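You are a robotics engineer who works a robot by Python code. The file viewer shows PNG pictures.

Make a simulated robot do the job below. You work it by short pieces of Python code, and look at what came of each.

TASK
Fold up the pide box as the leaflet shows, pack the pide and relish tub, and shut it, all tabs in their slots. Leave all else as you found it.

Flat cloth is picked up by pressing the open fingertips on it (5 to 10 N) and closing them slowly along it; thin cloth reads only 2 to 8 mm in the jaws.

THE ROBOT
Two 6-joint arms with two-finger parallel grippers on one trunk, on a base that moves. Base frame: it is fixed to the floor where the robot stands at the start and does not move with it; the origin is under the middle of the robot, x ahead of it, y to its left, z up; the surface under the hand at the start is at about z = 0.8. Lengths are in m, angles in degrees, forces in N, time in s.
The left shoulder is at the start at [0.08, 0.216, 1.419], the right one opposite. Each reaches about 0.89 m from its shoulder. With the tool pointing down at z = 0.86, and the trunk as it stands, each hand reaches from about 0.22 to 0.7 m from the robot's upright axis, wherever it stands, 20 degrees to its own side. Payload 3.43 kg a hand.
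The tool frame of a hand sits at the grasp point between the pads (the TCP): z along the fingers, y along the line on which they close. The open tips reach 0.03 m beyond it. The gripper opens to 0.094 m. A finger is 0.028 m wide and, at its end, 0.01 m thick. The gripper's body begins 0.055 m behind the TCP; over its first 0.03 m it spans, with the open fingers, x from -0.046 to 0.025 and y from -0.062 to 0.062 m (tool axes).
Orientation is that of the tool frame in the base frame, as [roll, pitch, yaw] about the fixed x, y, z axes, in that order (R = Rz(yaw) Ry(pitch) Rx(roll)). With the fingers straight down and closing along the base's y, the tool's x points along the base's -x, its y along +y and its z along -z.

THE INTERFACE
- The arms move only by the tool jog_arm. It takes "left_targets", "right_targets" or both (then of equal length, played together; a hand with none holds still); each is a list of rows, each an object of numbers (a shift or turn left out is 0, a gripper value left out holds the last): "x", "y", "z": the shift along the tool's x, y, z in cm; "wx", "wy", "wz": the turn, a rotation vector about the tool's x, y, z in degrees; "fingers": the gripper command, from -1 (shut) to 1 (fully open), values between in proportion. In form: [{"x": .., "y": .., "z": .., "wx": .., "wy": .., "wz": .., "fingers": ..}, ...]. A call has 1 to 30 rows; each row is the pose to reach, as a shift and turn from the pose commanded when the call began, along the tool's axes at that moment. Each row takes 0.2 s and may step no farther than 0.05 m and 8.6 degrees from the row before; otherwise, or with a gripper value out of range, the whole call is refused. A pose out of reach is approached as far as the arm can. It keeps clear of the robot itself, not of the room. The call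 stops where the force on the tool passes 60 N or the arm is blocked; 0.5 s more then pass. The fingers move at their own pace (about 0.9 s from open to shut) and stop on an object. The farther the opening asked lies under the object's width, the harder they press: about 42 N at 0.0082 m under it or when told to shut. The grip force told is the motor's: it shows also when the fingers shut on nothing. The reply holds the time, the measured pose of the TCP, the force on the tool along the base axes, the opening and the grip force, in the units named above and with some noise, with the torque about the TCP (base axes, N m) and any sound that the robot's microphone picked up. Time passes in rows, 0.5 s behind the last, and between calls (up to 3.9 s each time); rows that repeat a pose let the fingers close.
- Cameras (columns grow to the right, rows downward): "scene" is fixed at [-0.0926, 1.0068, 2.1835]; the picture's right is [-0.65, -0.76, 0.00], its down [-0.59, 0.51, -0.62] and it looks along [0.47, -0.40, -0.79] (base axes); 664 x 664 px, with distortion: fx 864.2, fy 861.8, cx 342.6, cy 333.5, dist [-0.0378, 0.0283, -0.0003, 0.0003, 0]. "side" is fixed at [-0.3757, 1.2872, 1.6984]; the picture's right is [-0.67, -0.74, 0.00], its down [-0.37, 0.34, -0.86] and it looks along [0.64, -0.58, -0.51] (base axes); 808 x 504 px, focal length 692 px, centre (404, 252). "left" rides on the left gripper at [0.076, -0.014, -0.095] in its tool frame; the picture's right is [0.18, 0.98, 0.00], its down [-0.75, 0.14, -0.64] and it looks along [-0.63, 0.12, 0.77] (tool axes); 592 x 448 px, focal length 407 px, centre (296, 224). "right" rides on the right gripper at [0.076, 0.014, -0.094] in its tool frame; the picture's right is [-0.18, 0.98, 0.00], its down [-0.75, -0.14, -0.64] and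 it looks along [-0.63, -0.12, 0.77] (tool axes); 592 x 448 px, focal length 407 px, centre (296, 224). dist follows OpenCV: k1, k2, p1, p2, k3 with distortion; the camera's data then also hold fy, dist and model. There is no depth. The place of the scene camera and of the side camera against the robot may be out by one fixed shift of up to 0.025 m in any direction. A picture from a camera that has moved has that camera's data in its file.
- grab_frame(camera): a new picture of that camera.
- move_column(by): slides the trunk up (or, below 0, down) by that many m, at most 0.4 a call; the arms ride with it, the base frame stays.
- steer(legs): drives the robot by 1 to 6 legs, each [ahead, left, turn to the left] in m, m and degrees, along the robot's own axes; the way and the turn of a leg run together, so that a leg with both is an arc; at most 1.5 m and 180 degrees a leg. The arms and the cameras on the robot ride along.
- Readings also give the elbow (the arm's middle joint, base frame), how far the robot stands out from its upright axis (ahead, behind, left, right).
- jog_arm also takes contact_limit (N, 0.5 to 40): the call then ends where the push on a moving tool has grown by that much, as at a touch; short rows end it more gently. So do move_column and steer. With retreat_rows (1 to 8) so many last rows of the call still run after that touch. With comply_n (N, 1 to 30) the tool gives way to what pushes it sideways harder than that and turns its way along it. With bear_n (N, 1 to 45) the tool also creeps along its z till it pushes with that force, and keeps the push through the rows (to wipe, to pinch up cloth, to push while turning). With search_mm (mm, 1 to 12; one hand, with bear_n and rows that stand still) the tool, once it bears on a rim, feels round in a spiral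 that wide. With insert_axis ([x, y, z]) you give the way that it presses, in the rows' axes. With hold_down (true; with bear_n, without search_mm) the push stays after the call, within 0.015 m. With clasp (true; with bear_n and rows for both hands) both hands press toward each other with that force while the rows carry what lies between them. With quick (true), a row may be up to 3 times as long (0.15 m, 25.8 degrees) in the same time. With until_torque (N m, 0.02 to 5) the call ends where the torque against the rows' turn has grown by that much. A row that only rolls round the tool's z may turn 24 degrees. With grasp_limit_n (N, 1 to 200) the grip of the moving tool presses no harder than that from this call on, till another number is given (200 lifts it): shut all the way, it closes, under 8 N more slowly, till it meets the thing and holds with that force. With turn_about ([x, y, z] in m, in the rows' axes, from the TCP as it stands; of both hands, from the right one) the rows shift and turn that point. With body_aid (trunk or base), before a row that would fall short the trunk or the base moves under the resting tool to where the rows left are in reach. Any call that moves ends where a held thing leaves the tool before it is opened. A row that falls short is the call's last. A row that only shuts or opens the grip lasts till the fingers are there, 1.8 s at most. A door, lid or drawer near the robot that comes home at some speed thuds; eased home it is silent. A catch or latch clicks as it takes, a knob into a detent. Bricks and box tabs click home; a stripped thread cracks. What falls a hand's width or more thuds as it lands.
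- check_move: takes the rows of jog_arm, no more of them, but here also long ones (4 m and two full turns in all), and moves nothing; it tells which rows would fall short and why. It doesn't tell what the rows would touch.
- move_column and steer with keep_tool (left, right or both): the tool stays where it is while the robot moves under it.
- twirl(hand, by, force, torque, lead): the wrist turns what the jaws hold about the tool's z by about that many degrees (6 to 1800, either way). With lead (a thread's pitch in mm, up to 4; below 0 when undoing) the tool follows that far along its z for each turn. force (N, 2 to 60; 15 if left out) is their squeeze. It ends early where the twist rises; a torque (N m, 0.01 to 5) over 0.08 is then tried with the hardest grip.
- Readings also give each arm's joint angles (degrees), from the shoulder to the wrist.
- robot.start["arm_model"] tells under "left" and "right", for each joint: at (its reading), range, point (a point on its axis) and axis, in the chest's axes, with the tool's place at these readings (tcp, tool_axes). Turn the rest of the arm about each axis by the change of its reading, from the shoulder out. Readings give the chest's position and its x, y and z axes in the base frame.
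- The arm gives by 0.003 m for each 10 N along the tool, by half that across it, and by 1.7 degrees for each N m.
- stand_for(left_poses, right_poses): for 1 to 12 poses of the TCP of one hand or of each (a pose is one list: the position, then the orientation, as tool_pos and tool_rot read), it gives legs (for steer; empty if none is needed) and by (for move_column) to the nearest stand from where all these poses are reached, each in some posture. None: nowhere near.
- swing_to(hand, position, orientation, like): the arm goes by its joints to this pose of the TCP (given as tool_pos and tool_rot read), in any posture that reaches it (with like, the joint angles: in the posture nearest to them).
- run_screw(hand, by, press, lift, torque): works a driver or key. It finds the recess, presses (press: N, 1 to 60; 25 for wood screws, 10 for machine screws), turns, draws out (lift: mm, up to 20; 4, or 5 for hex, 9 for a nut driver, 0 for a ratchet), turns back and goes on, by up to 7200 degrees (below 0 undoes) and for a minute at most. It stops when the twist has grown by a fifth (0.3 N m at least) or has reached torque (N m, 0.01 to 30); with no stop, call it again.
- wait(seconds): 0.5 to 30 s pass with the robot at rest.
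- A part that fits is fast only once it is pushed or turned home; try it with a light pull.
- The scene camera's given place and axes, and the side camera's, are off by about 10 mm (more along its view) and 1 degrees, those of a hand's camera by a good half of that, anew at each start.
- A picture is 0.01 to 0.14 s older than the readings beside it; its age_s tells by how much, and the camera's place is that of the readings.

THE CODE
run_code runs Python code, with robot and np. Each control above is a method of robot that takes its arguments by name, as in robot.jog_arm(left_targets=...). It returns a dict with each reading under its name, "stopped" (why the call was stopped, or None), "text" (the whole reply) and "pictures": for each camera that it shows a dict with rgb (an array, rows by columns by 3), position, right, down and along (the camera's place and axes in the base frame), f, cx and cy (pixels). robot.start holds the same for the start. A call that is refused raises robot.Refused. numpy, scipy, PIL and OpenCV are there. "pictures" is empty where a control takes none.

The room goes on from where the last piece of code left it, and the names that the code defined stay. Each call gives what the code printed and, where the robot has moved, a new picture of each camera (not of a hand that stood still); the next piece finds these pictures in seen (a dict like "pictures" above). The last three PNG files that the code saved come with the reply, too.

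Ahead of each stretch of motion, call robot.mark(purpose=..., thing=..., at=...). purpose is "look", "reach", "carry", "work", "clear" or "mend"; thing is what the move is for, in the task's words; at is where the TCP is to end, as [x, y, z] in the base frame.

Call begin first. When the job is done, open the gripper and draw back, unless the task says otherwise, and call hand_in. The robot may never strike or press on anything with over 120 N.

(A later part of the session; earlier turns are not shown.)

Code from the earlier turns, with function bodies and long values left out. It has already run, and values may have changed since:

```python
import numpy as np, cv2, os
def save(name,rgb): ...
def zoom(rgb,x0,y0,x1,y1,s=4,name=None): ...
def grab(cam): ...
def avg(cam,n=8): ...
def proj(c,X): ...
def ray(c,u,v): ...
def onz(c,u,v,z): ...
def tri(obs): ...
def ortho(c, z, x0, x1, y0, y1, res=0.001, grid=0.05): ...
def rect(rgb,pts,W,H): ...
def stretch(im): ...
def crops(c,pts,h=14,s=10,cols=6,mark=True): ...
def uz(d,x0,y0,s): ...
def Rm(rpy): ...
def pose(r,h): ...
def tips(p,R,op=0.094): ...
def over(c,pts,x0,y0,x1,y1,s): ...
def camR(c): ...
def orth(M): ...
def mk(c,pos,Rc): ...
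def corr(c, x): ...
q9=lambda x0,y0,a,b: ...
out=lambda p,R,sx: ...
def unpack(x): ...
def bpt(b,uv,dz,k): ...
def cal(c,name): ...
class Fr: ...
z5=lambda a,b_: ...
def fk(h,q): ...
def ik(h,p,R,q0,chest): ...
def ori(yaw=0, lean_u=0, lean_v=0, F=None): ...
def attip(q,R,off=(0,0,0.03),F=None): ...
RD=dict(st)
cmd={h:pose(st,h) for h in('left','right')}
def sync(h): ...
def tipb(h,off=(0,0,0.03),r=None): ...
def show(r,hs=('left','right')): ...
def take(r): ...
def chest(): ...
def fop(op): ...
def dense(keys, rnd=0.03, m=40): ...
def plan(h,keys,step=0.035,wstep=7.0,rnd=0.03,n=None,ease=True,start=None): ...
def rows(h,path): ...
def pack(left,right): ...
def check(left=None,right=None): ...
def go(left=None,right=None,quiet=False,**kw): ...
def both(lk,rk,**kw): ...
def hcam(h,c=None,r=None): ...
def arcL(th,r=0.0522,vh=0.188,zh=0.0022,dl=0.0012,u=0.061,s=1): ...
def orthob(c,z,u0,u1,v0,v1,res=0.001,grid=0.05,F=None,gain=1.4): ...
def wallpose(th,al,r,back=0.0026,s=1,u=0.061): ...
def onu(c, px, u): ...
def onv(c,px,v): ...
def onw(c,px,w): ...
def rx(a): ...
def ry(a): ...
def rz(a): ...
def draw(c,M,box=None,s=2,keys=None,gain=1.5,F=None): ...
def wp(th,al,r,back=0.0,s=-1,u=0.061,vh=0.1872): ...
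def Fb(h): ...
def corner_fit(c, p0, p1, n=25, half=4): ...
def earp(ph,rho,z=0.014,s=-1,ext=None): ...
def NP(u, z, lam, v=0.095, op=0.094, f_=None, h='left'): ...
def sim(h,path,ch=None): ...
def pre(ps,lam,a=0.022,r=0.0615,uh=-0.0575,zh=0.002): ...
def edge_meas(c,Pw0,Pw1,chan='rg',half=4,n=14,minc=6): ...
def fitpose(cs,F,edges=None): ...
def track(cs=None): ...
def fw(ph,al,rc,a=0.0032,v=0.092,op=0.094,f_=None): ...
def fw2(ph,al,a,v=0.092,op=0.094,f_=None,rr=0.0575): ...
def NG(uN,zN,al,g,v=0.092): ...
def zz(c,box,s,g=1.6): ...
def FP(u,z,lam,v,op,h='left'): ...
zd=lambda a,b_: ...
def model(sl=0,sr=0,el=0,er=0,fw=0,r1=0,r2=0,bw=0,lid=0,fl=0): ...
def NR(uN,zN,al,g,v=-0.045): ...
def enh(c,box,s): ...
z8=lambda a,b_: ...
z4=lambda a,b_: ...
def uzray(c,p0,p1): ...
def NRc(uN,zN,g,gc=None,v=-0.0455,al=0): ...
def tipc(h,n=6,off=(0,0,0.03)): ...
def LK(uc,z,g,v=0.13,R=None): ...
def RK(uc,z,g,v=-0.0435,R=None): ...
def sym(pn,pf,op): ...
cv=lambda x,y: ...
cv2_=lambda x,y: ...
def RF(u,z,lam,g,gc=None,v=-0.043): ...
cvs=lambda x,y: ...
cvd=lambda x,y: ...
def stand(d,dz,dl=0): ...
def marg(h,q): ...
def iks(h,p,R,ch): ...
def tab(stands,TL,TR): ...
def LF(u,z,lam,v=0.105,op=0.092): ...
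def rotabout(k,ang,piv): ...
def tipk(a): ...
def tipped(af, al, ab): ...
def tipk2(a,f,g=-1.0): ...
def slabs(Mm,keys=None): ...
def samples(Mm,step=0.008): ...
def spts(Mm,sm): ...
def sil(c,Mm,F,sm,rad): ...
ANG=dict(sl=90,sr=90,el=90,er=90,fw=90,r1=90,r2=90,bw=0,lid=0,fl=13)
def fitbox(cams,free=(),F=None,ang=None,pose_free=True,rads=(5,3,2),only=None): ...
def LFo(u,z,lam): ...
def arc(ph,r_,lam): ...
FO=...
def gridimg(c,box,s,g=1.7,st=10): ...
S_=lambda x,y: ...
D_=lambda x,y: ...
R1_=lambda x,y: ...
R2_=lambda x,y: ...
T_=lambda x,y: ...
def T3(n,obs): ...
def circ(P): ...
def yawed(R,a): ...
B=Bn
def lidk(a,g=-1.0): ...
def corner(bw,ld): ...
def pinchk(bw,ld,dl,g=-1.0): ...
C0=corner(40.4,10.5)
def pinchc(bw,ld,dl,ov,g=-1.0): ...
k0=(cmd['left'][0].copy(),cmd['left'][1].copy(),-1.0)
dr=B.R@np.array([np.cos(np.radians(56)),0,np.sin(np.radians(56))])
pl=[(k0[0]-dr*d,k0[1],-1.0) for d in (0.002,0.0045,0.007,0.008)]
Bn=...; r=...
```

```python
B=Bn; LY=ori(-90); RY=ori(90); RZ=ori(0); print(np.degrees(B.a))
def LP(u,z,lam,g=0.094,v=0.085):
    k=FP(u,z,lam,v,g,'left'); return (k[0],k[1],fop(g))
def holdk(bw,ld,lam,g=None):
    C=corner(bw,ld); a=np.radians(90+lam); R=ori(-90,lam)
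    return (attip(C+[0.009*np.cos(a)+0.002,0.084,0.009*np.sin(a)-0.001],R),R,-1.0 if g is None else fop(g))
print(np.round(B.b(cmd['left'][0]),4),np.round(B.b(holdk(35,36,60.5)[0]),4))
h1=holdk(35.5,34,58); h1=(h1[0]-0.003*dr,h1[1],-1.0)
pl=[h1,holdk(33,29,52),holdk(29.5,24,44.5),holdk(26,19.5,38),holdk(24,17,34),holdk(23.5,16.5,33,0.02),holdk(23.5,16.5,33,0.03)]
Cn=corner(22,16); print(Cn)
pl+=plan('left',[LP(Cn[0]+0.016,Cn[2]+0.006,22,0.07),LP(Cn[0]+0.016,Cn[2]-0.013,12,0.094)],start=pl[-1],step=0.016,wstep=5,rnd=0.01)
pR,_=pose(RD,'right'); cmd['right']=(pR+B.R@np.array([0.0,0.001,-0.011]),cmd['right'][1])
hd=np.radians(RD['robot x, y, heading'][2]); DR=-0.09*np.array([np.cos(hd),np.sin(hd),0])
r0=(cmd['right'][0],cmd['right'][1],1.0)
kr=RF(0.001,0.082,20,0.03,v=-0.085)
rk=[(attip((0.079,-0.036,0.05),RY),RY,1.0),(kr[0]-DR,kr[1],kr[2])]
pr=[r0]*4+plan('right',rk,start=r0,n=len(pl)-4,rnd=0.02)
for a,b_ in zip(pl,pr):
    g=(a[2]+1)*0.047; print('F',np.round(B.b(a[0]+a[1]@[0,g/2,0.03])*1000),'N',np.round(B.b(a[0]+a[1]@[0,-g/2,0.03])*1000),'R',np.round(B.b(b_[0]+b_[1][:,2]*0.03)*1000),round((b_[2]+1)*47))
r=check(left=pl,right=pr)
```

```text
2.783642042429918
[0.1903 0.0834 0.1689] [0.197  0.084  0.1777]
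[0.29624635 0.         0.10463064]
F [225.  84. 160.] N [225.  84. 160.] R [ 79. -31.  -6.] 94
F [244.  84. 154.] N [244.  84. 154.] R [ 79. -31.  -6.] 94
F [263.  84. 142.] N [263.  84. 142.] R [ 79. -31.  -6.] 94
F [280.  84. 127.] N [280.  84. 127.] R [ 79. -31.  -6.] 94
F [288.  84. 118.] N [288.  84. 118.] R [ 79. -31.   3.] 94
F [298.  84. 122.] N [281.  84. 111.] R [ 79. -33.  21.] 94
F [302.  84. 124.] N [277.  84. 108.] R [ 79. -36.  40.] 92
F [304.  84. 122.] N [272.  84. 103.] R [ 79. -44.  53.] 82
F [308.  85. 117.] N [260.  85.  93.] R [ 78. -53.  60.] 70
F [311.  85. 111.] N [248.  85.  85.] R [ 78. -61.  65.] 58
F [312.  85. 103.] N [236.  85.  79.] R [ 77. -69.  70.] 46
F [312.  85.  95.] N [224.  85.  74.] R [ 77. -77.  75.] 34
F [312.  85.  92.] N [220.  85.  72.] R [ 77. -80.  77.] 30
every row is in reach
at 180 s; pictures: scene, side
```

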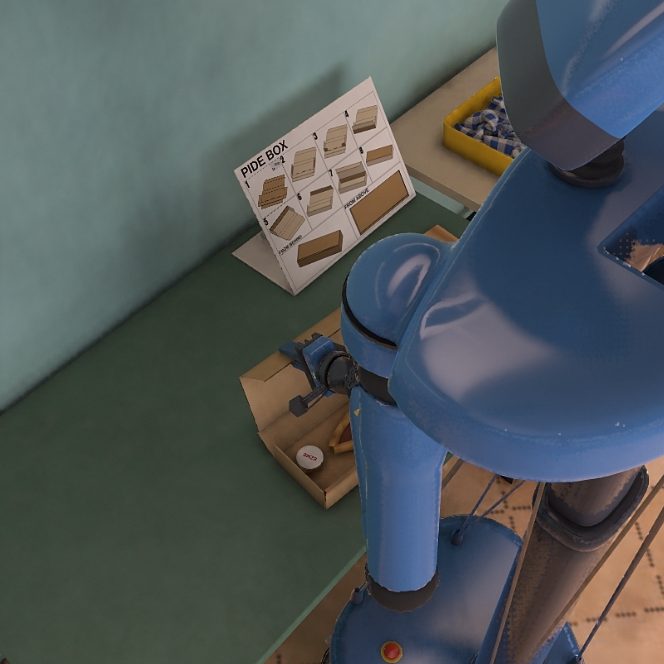

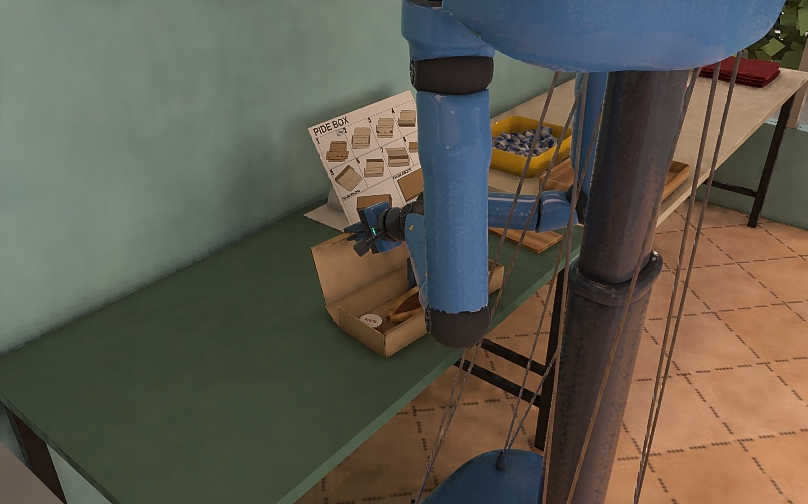

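```python
import inspect
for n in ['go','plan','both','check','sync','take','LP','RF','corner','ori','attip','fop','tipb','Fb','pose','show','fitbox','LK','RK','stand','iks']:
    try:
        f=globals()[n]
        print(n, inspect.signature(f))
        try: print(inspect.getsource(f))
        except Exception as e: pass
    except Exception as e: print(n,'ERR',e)
print(ANG)
print(FP,FO)
print(len(pl),len(pr))
for a,b in zip(pl,pr):
    print(np.round(B.b(a[0]),4), a[2], np.round(B.b(b[0]),4), b[2])
```

```text
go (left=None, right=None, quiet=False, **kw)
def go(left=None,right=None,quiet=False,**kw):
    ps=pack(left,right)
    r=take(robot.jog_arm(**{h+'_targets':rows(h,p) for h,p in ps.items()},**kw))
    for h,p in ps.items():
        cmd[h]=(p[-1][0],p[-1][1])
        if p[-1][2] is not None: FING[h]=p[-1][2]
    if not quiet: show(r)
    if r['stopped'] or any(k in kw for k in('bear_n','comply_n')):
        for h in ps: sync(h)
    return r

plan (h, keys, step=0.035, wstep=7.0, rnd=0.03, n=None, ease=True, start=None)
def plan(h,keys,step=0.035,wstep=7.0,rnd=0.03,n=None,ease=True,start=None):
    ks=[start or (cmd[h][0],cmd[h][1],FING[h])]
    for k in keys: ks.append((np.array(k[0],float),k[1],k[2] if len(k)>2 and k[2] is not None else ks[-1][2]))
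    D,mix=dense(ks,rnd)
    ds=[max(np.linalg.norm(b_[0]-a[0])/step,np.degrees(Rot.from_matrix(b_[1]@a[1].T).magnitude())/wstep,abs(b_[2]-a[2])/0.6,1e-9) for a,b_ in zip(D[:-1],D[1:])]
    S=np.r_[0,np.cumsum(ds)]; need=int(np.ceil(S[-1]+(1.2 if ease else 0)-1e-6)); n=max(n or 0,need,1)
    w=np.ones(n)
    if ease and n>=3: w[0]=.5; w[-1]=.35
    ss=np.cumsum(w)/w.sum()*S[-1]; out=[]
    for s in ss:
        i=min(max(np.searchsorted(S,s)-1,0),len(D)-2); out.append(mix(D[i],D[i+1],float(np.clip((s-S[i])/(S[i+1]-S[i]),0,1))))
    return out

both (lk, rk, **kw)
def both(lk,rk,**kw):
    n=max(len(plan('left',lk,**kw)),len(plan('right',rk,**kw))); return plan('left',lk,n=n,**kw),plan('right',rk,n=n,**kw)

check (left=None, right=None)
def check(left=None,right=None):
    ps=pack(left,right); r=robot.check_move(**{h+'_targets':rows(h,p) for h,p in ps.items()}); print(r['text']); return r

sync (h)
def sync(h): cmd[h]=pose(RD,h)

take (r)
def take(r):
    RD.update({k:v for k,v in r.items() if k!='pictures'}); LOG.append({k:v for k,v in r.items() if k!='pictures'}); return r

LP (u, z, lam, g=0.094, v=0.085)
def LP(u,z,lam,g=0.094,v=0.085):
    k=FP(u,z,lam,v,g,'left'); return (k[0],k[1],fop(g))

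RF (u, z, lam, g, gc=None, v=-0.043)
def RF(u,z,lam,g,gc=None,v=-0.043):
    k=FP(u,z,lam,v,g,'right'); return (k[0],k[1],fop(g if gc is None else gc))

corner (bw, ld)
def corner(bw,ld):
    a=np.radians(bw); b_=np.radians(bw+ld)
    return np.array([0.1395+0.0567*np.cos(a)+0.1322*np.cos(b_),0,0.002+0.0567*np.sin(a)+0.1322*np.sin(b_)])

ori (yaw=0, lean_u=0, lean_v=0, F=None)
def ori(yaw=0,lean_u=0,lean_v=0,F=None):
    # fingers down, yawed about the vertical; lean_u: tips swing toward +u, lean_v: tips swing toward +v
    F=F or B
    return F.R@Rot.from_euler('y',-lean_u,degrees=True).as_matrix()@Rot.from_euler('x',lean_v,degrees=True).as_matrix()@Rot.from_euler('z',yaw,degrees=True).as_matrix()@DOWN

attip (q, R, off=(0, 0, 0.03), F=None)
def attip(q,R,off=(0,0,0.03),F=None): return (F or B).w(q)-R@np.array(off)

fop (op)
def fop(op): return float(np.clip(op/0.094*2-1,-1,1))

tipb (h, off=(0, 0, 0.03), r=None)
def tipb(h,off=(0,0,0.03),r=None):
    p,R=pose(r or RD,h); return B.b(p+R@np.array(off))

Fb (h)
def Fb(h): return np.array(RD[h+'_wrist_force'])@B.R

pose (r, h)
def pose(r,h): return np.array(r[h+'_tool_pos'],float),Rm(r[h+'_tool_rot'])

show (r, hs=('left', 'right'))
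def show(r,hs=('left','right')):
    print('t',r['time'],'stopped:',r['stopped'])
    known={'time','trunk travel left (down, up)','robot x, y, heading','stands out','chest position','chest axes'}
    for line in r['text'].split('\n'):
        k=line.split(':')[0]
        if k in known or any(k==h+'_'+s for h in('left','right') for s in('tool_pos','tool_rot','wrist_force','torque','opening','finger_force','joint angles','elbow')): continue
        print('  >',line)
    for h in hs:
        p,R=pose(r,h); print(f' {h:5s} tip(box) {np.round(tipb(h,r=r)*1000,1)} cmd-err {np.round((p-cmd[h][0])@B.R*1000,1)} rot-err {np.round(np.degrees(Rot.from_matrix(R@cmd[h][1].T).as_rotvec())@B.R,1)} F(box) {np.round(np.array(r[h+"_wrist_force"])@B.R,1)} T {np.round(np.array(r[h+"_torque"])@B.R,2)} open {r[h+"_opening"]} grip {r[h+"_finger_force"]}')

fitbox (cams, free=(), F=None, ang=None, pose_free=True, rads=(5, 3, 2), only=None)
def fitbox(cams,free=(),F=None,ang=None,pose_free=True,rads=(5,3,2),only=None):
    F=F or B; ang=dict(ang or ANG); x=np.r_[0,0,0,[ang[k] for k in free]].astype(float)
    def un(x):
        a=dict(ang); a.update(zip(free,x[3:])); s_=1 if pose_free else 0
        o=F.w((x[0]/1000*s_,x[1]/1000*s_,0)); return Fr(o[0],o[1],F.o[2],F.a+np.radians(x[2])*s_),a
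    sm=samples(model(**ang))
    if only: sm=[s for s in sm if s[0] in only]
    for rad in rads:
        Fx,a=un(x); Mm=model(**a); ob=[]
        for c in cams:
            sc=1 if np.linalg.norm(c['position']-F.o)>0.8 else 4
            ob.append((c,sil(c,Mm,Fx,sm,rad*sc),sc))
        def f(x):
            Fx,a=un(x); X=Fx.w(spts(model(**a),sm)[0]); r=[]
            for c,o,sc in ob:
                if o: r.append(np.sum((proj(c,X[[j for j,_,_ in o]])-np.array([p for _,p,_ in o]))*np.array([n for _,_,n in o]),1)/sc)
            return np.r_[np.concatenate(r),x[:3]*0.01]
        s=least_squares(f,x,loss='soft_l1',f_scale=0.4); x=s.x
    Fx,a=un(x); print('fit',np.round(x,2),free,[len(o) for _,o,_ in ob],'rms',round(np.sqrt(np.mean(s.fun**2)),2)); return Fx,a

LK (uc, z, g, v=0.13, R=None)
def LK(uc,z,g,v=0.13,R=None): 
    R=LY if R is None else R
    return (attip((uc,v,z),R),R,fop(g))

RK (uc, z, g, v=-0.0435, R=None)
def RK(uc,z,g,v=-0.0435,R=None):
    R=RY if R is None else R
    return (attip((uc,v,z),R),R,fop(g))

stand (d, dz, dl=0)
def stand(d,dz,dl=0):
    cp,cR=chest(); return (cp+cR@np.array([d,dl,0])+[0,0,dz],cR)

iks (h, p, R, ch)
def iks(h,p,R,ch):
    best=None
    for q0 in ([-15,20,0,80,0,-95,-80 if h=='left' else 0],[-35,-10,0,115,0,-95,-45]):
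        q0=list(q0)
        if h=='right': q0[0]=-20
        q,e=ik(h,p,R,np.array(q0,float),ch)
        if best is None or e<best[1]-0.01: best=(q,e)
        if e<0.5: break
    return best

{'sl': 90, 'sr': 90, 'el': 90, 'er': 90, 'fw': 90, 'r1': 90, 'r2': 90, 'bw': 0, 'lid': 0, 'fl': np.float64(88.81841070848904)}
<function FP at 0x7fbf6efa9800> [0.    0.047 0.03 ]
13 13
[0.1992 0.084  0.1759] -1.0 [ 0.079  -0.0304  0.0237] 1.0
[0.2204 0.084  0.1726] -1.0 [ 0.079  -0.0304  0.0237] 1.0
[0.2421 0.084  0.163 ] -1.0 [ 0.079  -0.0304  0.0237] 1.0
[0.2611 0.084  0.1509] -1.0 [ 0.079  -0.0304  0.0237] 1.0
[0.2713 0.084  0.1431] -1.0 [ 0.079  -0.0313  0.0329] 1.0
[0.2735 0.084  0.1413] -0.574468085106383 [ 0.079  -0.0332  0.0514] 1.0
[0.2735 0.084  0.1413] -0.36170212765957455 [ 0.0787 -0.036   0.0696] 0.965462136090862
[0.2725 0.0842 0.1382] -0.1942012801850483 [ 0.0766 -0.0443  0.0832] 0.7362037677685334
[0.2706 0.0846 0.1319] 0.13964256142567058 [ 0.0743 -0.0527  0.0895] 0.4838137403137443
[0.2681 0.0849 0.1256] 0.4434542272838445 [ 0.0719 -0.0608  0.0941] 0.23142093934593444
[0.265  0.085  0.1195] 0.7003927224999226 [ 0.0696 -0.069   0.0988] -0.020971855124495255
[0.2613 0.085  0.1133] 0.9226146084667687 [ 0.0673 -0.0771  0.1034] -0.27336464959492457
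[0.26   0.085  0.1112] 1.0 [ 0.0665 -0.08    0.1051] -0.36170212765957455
at 180 s; pictures: none, as the robot has not moved
```

```python
robot.mark(purpose='reach', thing='lid of the pide box', at=[float(x) for x in pl[-1][0]])
r=go(left=pl,right=pr,grasp_limit_n=200)
```

```text
t 182.6 stopped: None
  > left joints allow a turn about the tool's z of: [100.0, -240.0]
  > right joints allow a turn about the tool's z of: [210.0, -130.0]
 left  tip(box) [265.5  83.8  81.5] cmd-err [-0.8 -1.3 -0.3] rot-err [ 0.1  0.1 -0.2] F(box) [-0.5  0.1 -0.3] T [-0.02 -0.01  0.01] open 0.094 grip 0.1
 right tip(box) [ 77.6 -82.   77.7] cmd-err [ 0.8 -2.1  0.8] rot-err [ 0.1 -0.2 -0.1] F(box) [-0.2 -0.4  0. ] T [ 0.02 -0.01  0.  ] open 0.03 grip 0.1
at 183 s; pictures: scene, right, left, side
```

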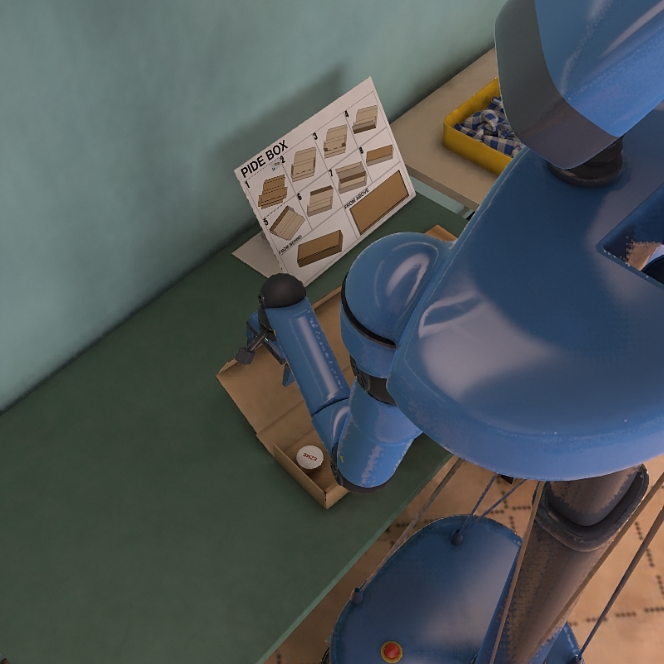

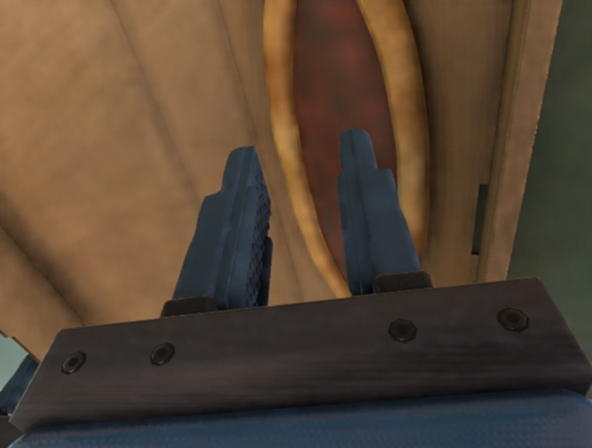

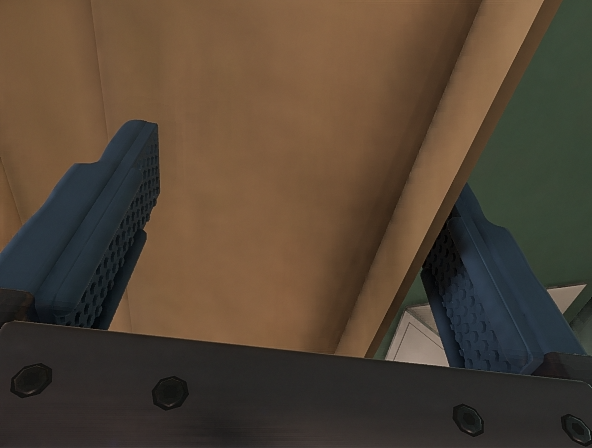

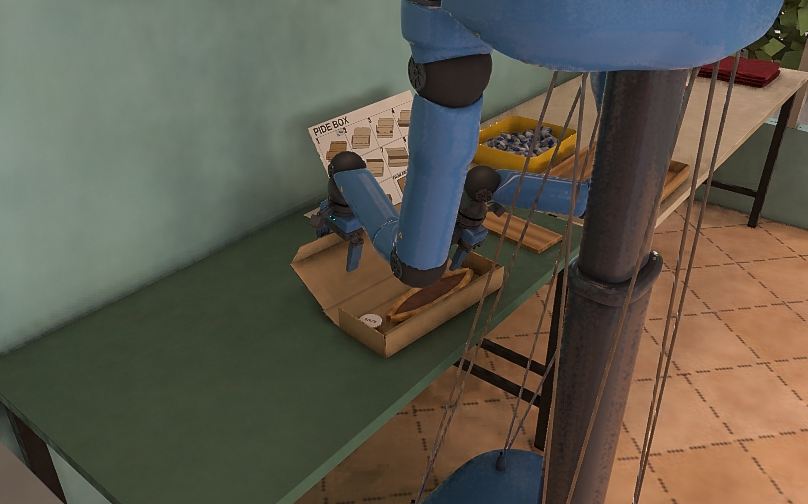

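```python
cs=cal(avg('scene'),'scene'); cd=cal(avg('side'),'side'); cl=hcam('left',avg('left',4))
Fx,a=fitbox([cs,cd],free=('bw','lid','fl'),ang=dict(ANG,bw=22,lid=16),rads=(6,4,3,2))
print(a, Fx.o, np.degrees(Fx.a), B.o, np.degrees(B.a))
M=model(**a)
save('a.png',draw(cs,M,(190,250,470,530),3,F=Fx))
save('b.png',draw(cd,M,(270,170,570,380),3,F=Fx))
save('c.png',draw(cl,M,None,1.5,F=Fx))
print(corner(a['bw'],a['lid']), tipb('left',FO))
```

```text
fit [-0.85  0.2  -0.11 14.22 16.12 81.51] ('bw', 'lid', 'fl') [80, 135] rms 0.38
{'sl': 90, 'sr': 90, 'el': 90, 'er': 90, 'fw': 90, 'r1': 90, 'r2': 90, 'bw': np.float64(14.21842937046465), 'lid': np.float64(16.120395957023238), 'fl': np.float64(81.50971409948608)} [0.46894392 0.38631799 0.7995    ] 2.6729894657076376 [0.46980511 0.38616204 0.7995    ] 2.783642042429918
[0.30855874 0.         0.08270249] [0.31144377 0.08361262 0.09123636]
at 183 s; pictures: a.png, b.png, c.png
```

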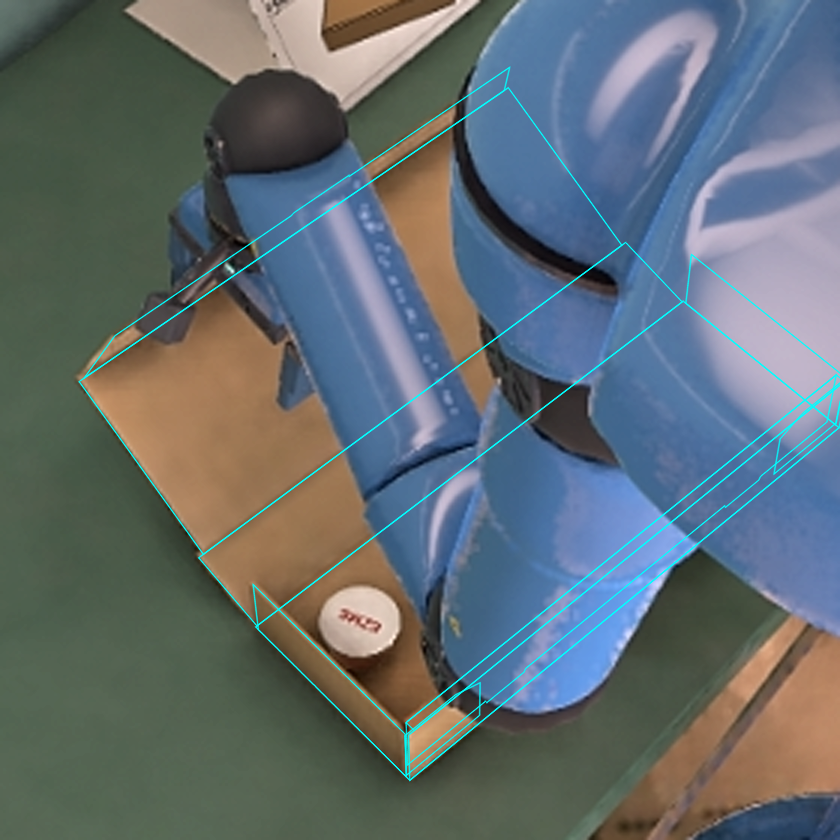

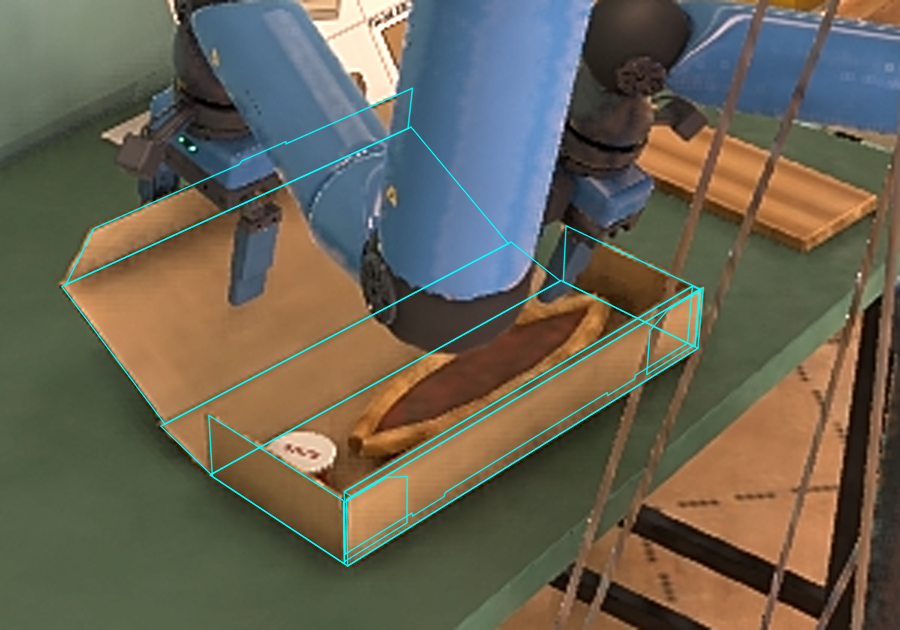

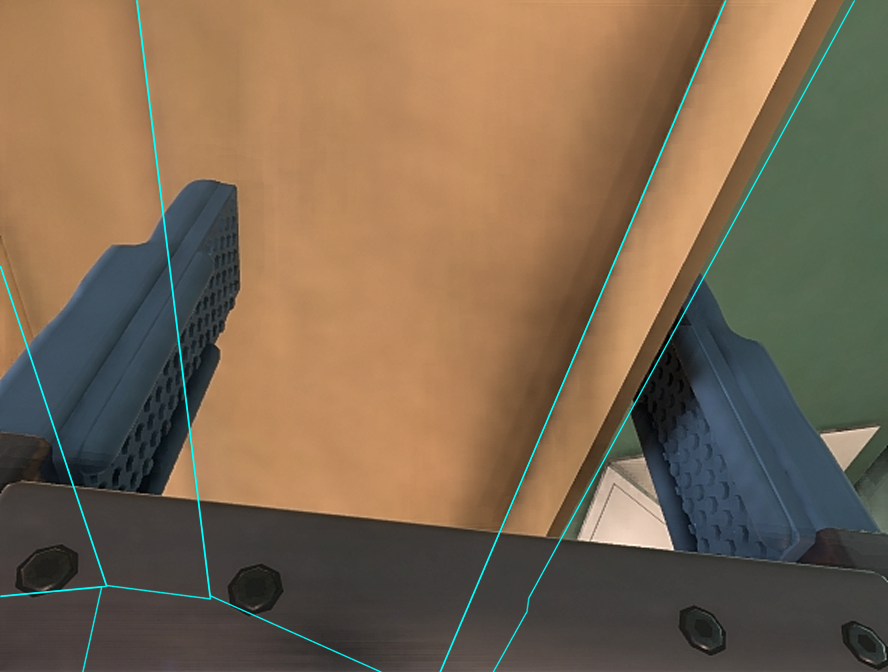

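```python
Fx2,a2=fitbox([cs,cd,cl],free=('bw','lid','fl'),ang=a,F=Fx,rads=(4,3,2))
print(a2)
pR_,RR_=pose(RD,'right')
hd=np.radians(RD['robot x, y, heading'][2]) if 'robot x, y, heading' in RD else None
print(RD.get('robot x, y, heading'), [k for k in RD])
```

```text
fit [ 0.18 -0.12  0.1  15.07 15.02 82.98] ('bw', 'lid', 'fl') [82, 134, 5] rms 0.43
{'sl': 90, 'sr': 90, 'el': 90, 'er': 90, 'fw': 90, 'r1': 90, 'r2': 90, 'bw': np.float64(15.070905093018967), 'lid': np.float64(15.018056284758156), 'fl': np.float64(82.97563358685592)}
[0.2462, 0.3606, 6.0] ['stopped', 'text', 'time', 'left_tool_pos', 'left_tool_rot', 'left_wrist_force', 'left_torque', 'left_opening', 'left_finger_force', 'left_joint angles', 'left_elbow', 'right_tool_pos', 'right_tool_rot', 'right_wrist_force', 'right_torque', 'right_opening', 'right_finger_force', 'right_joint angles', 'right_elbow', 'trunk travel left (down, up)', 'robot x, y, heading', 'stands out', 'chest position', 'chest axes', 'pictures', 'arm_model', "left joints allow a turn about the tool's z of", "right joints allow a turn about the tool's z of", 'left_mean force', 'right_mean force', 'right_still pressing with', 'left_still pressing with', 'stopped in row 7 (right hand)', 'heard']
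at 183 s; pictures: none, as the robot has not moved
```

```python
tgt=pR_+np.array([np.cos(hd),np.sin(hd),0])*-0.09
robot.mark(purpose='reach', thing='front rim of the pide box', at=[float(x) for x in tgt])
r=take(robot.steer(legs=[[-0.09,0,0]], keep_tool='left'))
show(r); print(r['robot x, y, heading'], r['left_joint angles'], r['right_joint angles'], r['chest position'])
sync('left'); sync('right')
print(tipb('left',FO), tipb('right',(0,-0.015,0.03)))
```

```text
t 184.8 stopped: None
 left  tip(box) [265.1  83.3  81.6] cmd-err [-1.1 -1.7 -0.2] rot-err [ 0.1  0.1 -0.2] F(box) [ 0.3  0.3 -0.1] T [-0.01 -0.03 -0.05] open 0.094 grip 0.1
 right tip(box) [-12.6 -87.6  77.2] cmd-err [-89.5  -7.8   0.2] rot-err [ 0.2 -0.3  0. ] F(box) [-0.1 -0.8  0. ] T [0.   0.   0.01] open 0.03 grip 0.2
[0.1573, 0.3487, 6.2] [-17.5, 20.3, 0.0, 79.9, -2.9, -88.6, -76.4] [-44.9, -26.3, 0.0, 126.6, -15.0, -86.6, -42.4] [0.1565, 0.3495, 1.4171]
[0.31111985 0.08312778 0.09133636] [ 0.00148265 -0.08766186  0.08236751]
at 185 s; pictures: scene, right, side
```

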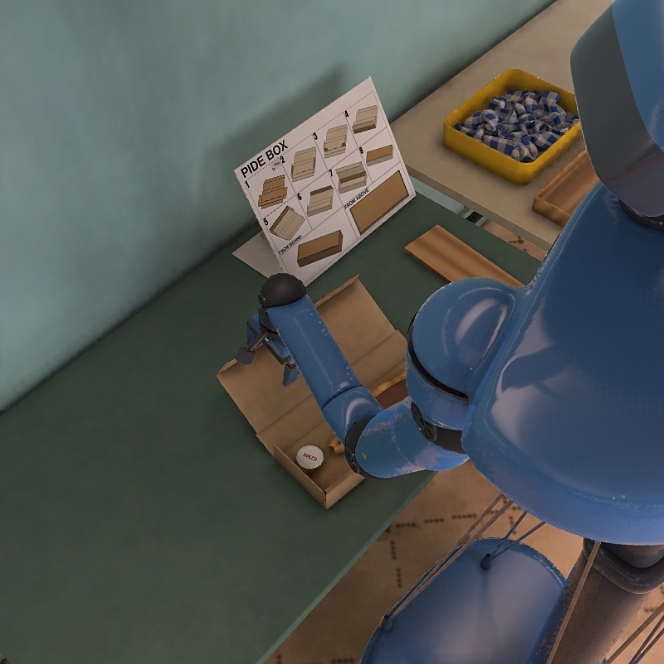

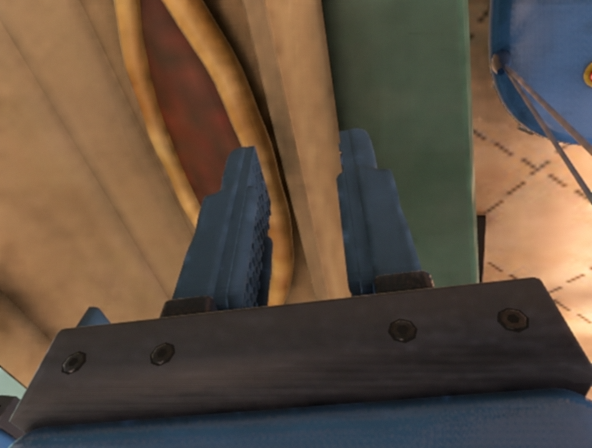

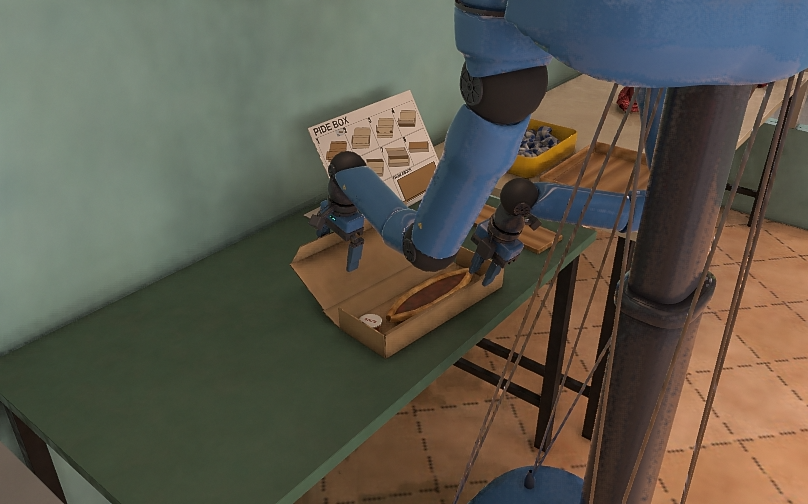

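```python
cr=hcam('right',avg('right',6)); cs=cal(avg('scene'),'scene'); cd=cal(avg('side'),'side')
Fx,a=fitbox([cs,cd],free=('bw','lid','fl'),ang=a2,rads=(4,3,2)); print(a)
M=model(**a)
save('a.png',draw(cr,M,None,1.8,keys=('rim','inner','front','bottom','back'),F=Fx))
save('b.png',zz(cr,(0,0,592,448),1.8))
def flap_tip(bw,ld,fl,L=0.057):
    c=corner(bw,ld); t=np.radians(bw+ld+fl); return c+L*np.array([np.cos(t),0,np.sin(t)])
for bw,ld in [(15,15),(32,25),(50,36),(51,50),(52,66),(56,80),(60,90),(62,95),(64,97),(70,95),(80,92),(88,91),(90,90)]:
    print(bw,ld,bw+ld,np.round(corner(bw,ld)[[0,2]],4),np.round(flap_tip(bw,ld,83)[[0,2]],4),np.round(flap_tip(bw,ld,78)[[0,2]],4))
```

```text
fit [-0.73  0.15 -0.1  13.83 16.   81.63] ('bw', 'lid', 'fl') [104, 152] rms 0.35
{'sl': 90, 'sr': 90, 'el': 90, 'er': 90, 'fw': 90, 'r1': 90, 'r2': 90, 'bw': np.float64(13.831954293394684), 'lid': np.float64(16.004435081828237), 'fl': np.float64(81.62848197783129)}
15 15 30 [0.3088 0.0828] [0.2865 0.1352] [0.2911 0.137 ]
32 25 57 [0.2596 0.1429] [0.2159 0.1796] [0.2193 0.1832]
50 36 86 [0.1852 0.1773] [0.1292 0.1882] [0.1304 0.193 ]
51 50 101 [0.15   0.1758] [0.0931 0.1719] [0.093  0.1768]
52 66 118 [0.1123 0.1634] [0.0591 0.143 ] [0.0576 0.1477]
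56 80 136 [0.0761 0.1408] [0.0318 0.105 ] [0.0289 0.109 ]
60 90 150 [0.0534 0.1172] [0.0191 0.0717] [0.0152 0.0748]
62 95 157 [0.0444 0.1037] [0.0159 0.0544] [0.0117 0.057 ]
64 97 161 [0.0394 0.096 ] [0.0144 0.0448] [0.01   0.0471]
70 95 165 [0.0312 0.0895] [0.0098 0.0366] [0.0053 0.0387]
80 92 172 [0.0184 0.0762] [0.0037 0.0212] [-0.0011  0.0227]
88 91 179 [0.0093 0.061 ] [0.0014 0.0045] [-0.0035  0.0054]
90 90 180 [0.0073 0.0587] [0.0004 0.0021] [-0.0046  0.0029]
at 185 s; pictures: a.png, b.png
```

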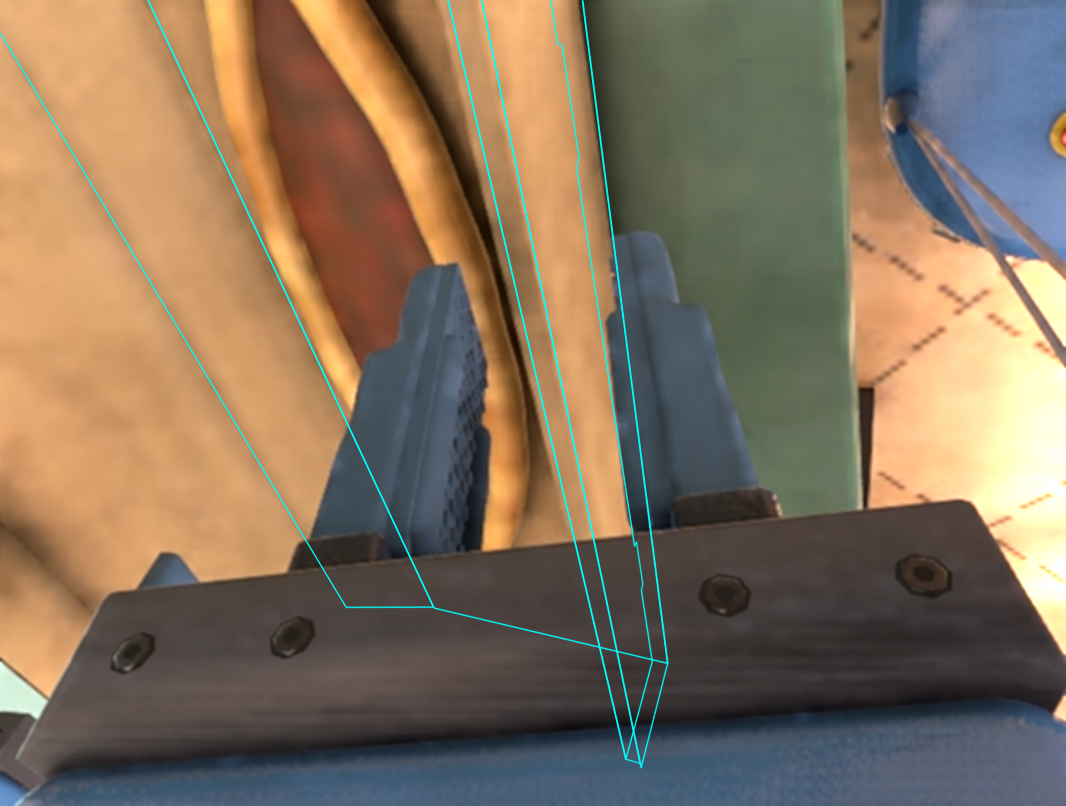

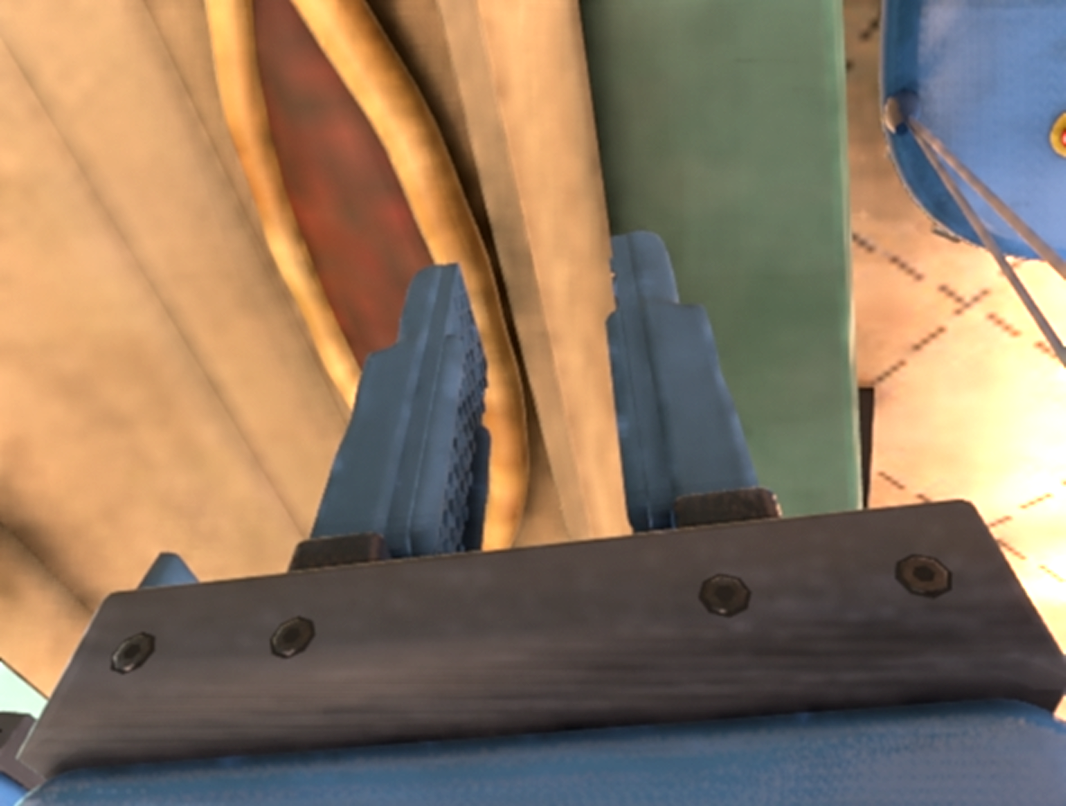

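```python
DU=-0.0007
def Ftip(bw,ld,lam,s=0.015):
    c=corner(bw,ld)[[0,2]]+[DU,0]; th=np.radians(bw+ld); l=np.radians(lam)
    e=np.array([np.cos(th),np.sin(th)]); n=np.array([np.sin(th),-np.cos(th)])
    if bw+ld<90+lam:
        return c+0.0017*np.array([np.cos(l),np.sin(l)])+s*np.array([np.sin(l),-np.cos(l)])
    return c-s*e+0.0017*n
VL=0.062
way=[(14,16,13),(23,20.5,15),(32,25,18),(41,30.5,21),(49,37,24),(51,50,25),(52,60,25),(53,69,25),(55,78,25),(58,86,25)]
lk=[LP(0.3195,0.074,12,v=0.072),LP(0.3190,0.066,12.5,v=VL)]+[LP(*Ftip(*w),w[2],v=VL) for w in way]
pl=plan('left',lk,step=0.024,rnd=0.006)
rk=[RF(-0.0015,0.062,20,0.03,v=-0.0877),RF(-0.0015,0.051,20,0.03,v=-0.0877)]
pr=plan('right',rk,step=0.016,rnd=0.003)
pl0=plan('left',lk[:2],step=0.016,rnd=0.006,n=len(pr))
pl1=plan('left',lk[2:],step=0.026,rnd=0.006,start=pl0[-1])
pl=pl0+pl1; pr=pr+[pr[-1]]*(len(pl)-len(pr))
print(len(pl0),len(pl))
for p_,q_ in zip(pl,pr):
    print(np.round(B.b(p_[0]+p_[1]@FO),4), np.round(B.b(p_[0]+p_[1]@np.array([0,-0.047,0.03]))[[0,2]],4), np.round(B.b(q_[0]+q_[1]@np.array([0,-0.015,0.03])),4))
_=check(left=pl,right=pr)
```

```text
4 17
[0.3134 0.0801 0.0865] [0.2215 0.0671] [ 0.0007 -0.0877  0.0769]
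[0.318  0.0738 0.077 ] [0.226  0.0575] [-0.0009 -0.0877  0.0659]
[0.3192 0.0653 0.0686] [0.2273 0.0486] [-0.0015 -0.0877  0.0549]
[0.319 0.062 0.066] [0.2272 0.0457] [-0.0015 -0.0877  0.051 ]
[0.3097 0.062  0.0735] [0.2182 0.0518] [-0.0015 -0.0877  0.051 ]
[0.2963 0.062  0.0949] [0.2053 0.0712] [-0.0015 -0.0877  0.051 ]
[0.2798 0.062  0.1141] [0.1896 0.0876] [-0.0015 -0.0877  0.051 ]
[0.2614 0.062  0.1315] [0.1722 0.102 ] [-0.0015 -0.0877  0.051 ]
[0.2403 0.062  0.145 ] [0.1521 0.1126] [-0.0015 -0.0877  0.051 ]
[0.2179 0.062  0.1554] [0.1307 0.1201] [-0.0015 -0.0877  0.051 ]
[0.1943 0.062  0.1629] [0.1084 0.1249] [-0.0015 -0.0877  0.051 ]
[0.17   0.062  0.1632] [0.0845 0.124 ] [-0.0015 -0.0877  0.051 ]
[0.1459 0.062  0.16  ] [0.0607 0.1203] [-0.0015 -0.0877  0.051 ]
[0.1227 0.062  0.1522] [0.0375 0.1125] [-0.0015 -0.0877  0.051 ]
[0.1011 0.062  0.1406] [0.0159 0.1009] [-0.0015 -0.0877  0.051 ]
[0.0816 0.062  0.1259] [-0.0036  0.0862] [-0.0015 -0.0877  0.051 ]
[0.075  0.062  0.1203] [-0.0102  0.0806] [-0.0015 -0.0877  0.051 ]
every row is in reach
at 185 s; pictures: scene, side
```

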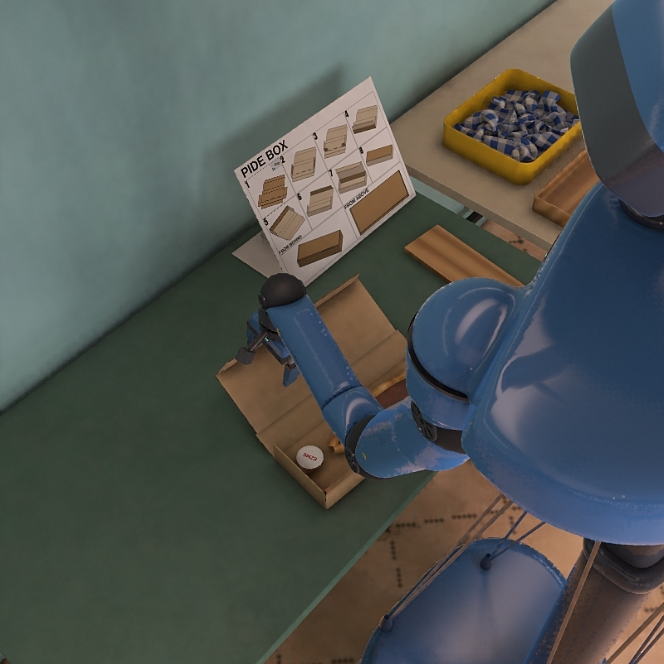

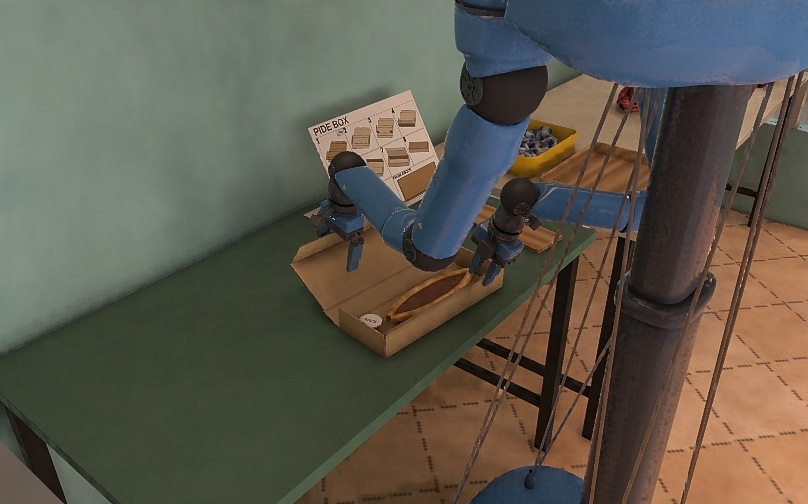

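```python
S_=0.017
lk=[LP(0.3195,0.072,12,v=0.072),LP(0.3180,0.063,12.5,v=VL)]+[LP(*Ftip(*w,s=S_),w[2],v=VL) for w in way[:6]]
pl0=plan('left',lk[:2],step=0.016,rnd=0.006,n=4)
pl1=plan('left',lk[2:],step=0.026,rnd=0.004,start=pl0[-1])
pr=plan('right',rk,step=0.016,rnd=0.003)
print(len(pl0),len(pr))
pl=pl0+pl1; pr=pr+[pr[-1]]*(len(pl)-len(pr))
robot.mark(purpose='work', thing='back wall and lid of the pide box', at=[float(x) for x in pl[-1][0]])
r=go(left=pl,right=pr)
cs=cal(avg('scene'),'scene'); cd=cal(avg('side'),'side'); cl=hcam('left',avg('left',4))
Fx,a=fitbox([cs,cd],free=('bw','lid','fl'),ang=dict(ANG,bw=51,lid=50,fl=82),rads=(6,4,3,2)); print(a)
M=model(**a)
save('a.png',draw(cs,M,(190,250,470,530),3,F=Fx))
save('b.png',draw(cd,M,(270,170,570,380),3,F=Fx))
print(corner(a['bw'],a['lid']), tipb('left',FO), tipb('right',(0,-0.015,0.03)))
```

```text
4 4
t 187.8 stopped: None
  > left joints allow a turn about the tool's z of: [100.0, -230.0]
  > right joints allow a turn about the tool's z of: [210.0, -130.0]
 left  tip(box) [116.8  61.8 144.1] cmd-err [ 1.2 -0.1  2.7] rot-err [-0.1 -0.4 -0.3] F(box) [1.7 0.6 2.4] T [-0.02 -0.1   0.03] open 0.094 grip 0.1
 right tip(box) [-14.5 -87.4  51.7] cmd-err [0.7 0.4 5.6] rot-err [ 0.1 -0.9 -0.4] F(box) [-2.5 -4.4 16.8] T [ 0.13 -0.37 -0.12] open 0.0304 grip 2.0
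fit [ 3.000e-02 -9.000e-02  1.600e-01  5.638e+01  4.270e+01  9.410e+01] ('bw', 'lid', 'fl') [101, 111] rms 0.3
{'sl': 90, 'sr': 90, 'el': 90, 'er': 90, 'fw': 90, 'r1': 90, 'r2': 90, 'bw': np.float64(56.3814680362748), 'lid': np.float64(42.702351130357414), 'fl': np.float64(94.09757905202811)}
[0.15002094 0.         0.17975849] [0.15924599 0.06157803 0.1642599 ] [-0.00046165 -0.08746832  0.05702497]
at 188 s; pictures: scene, right, left, side, a.png, b.png
```

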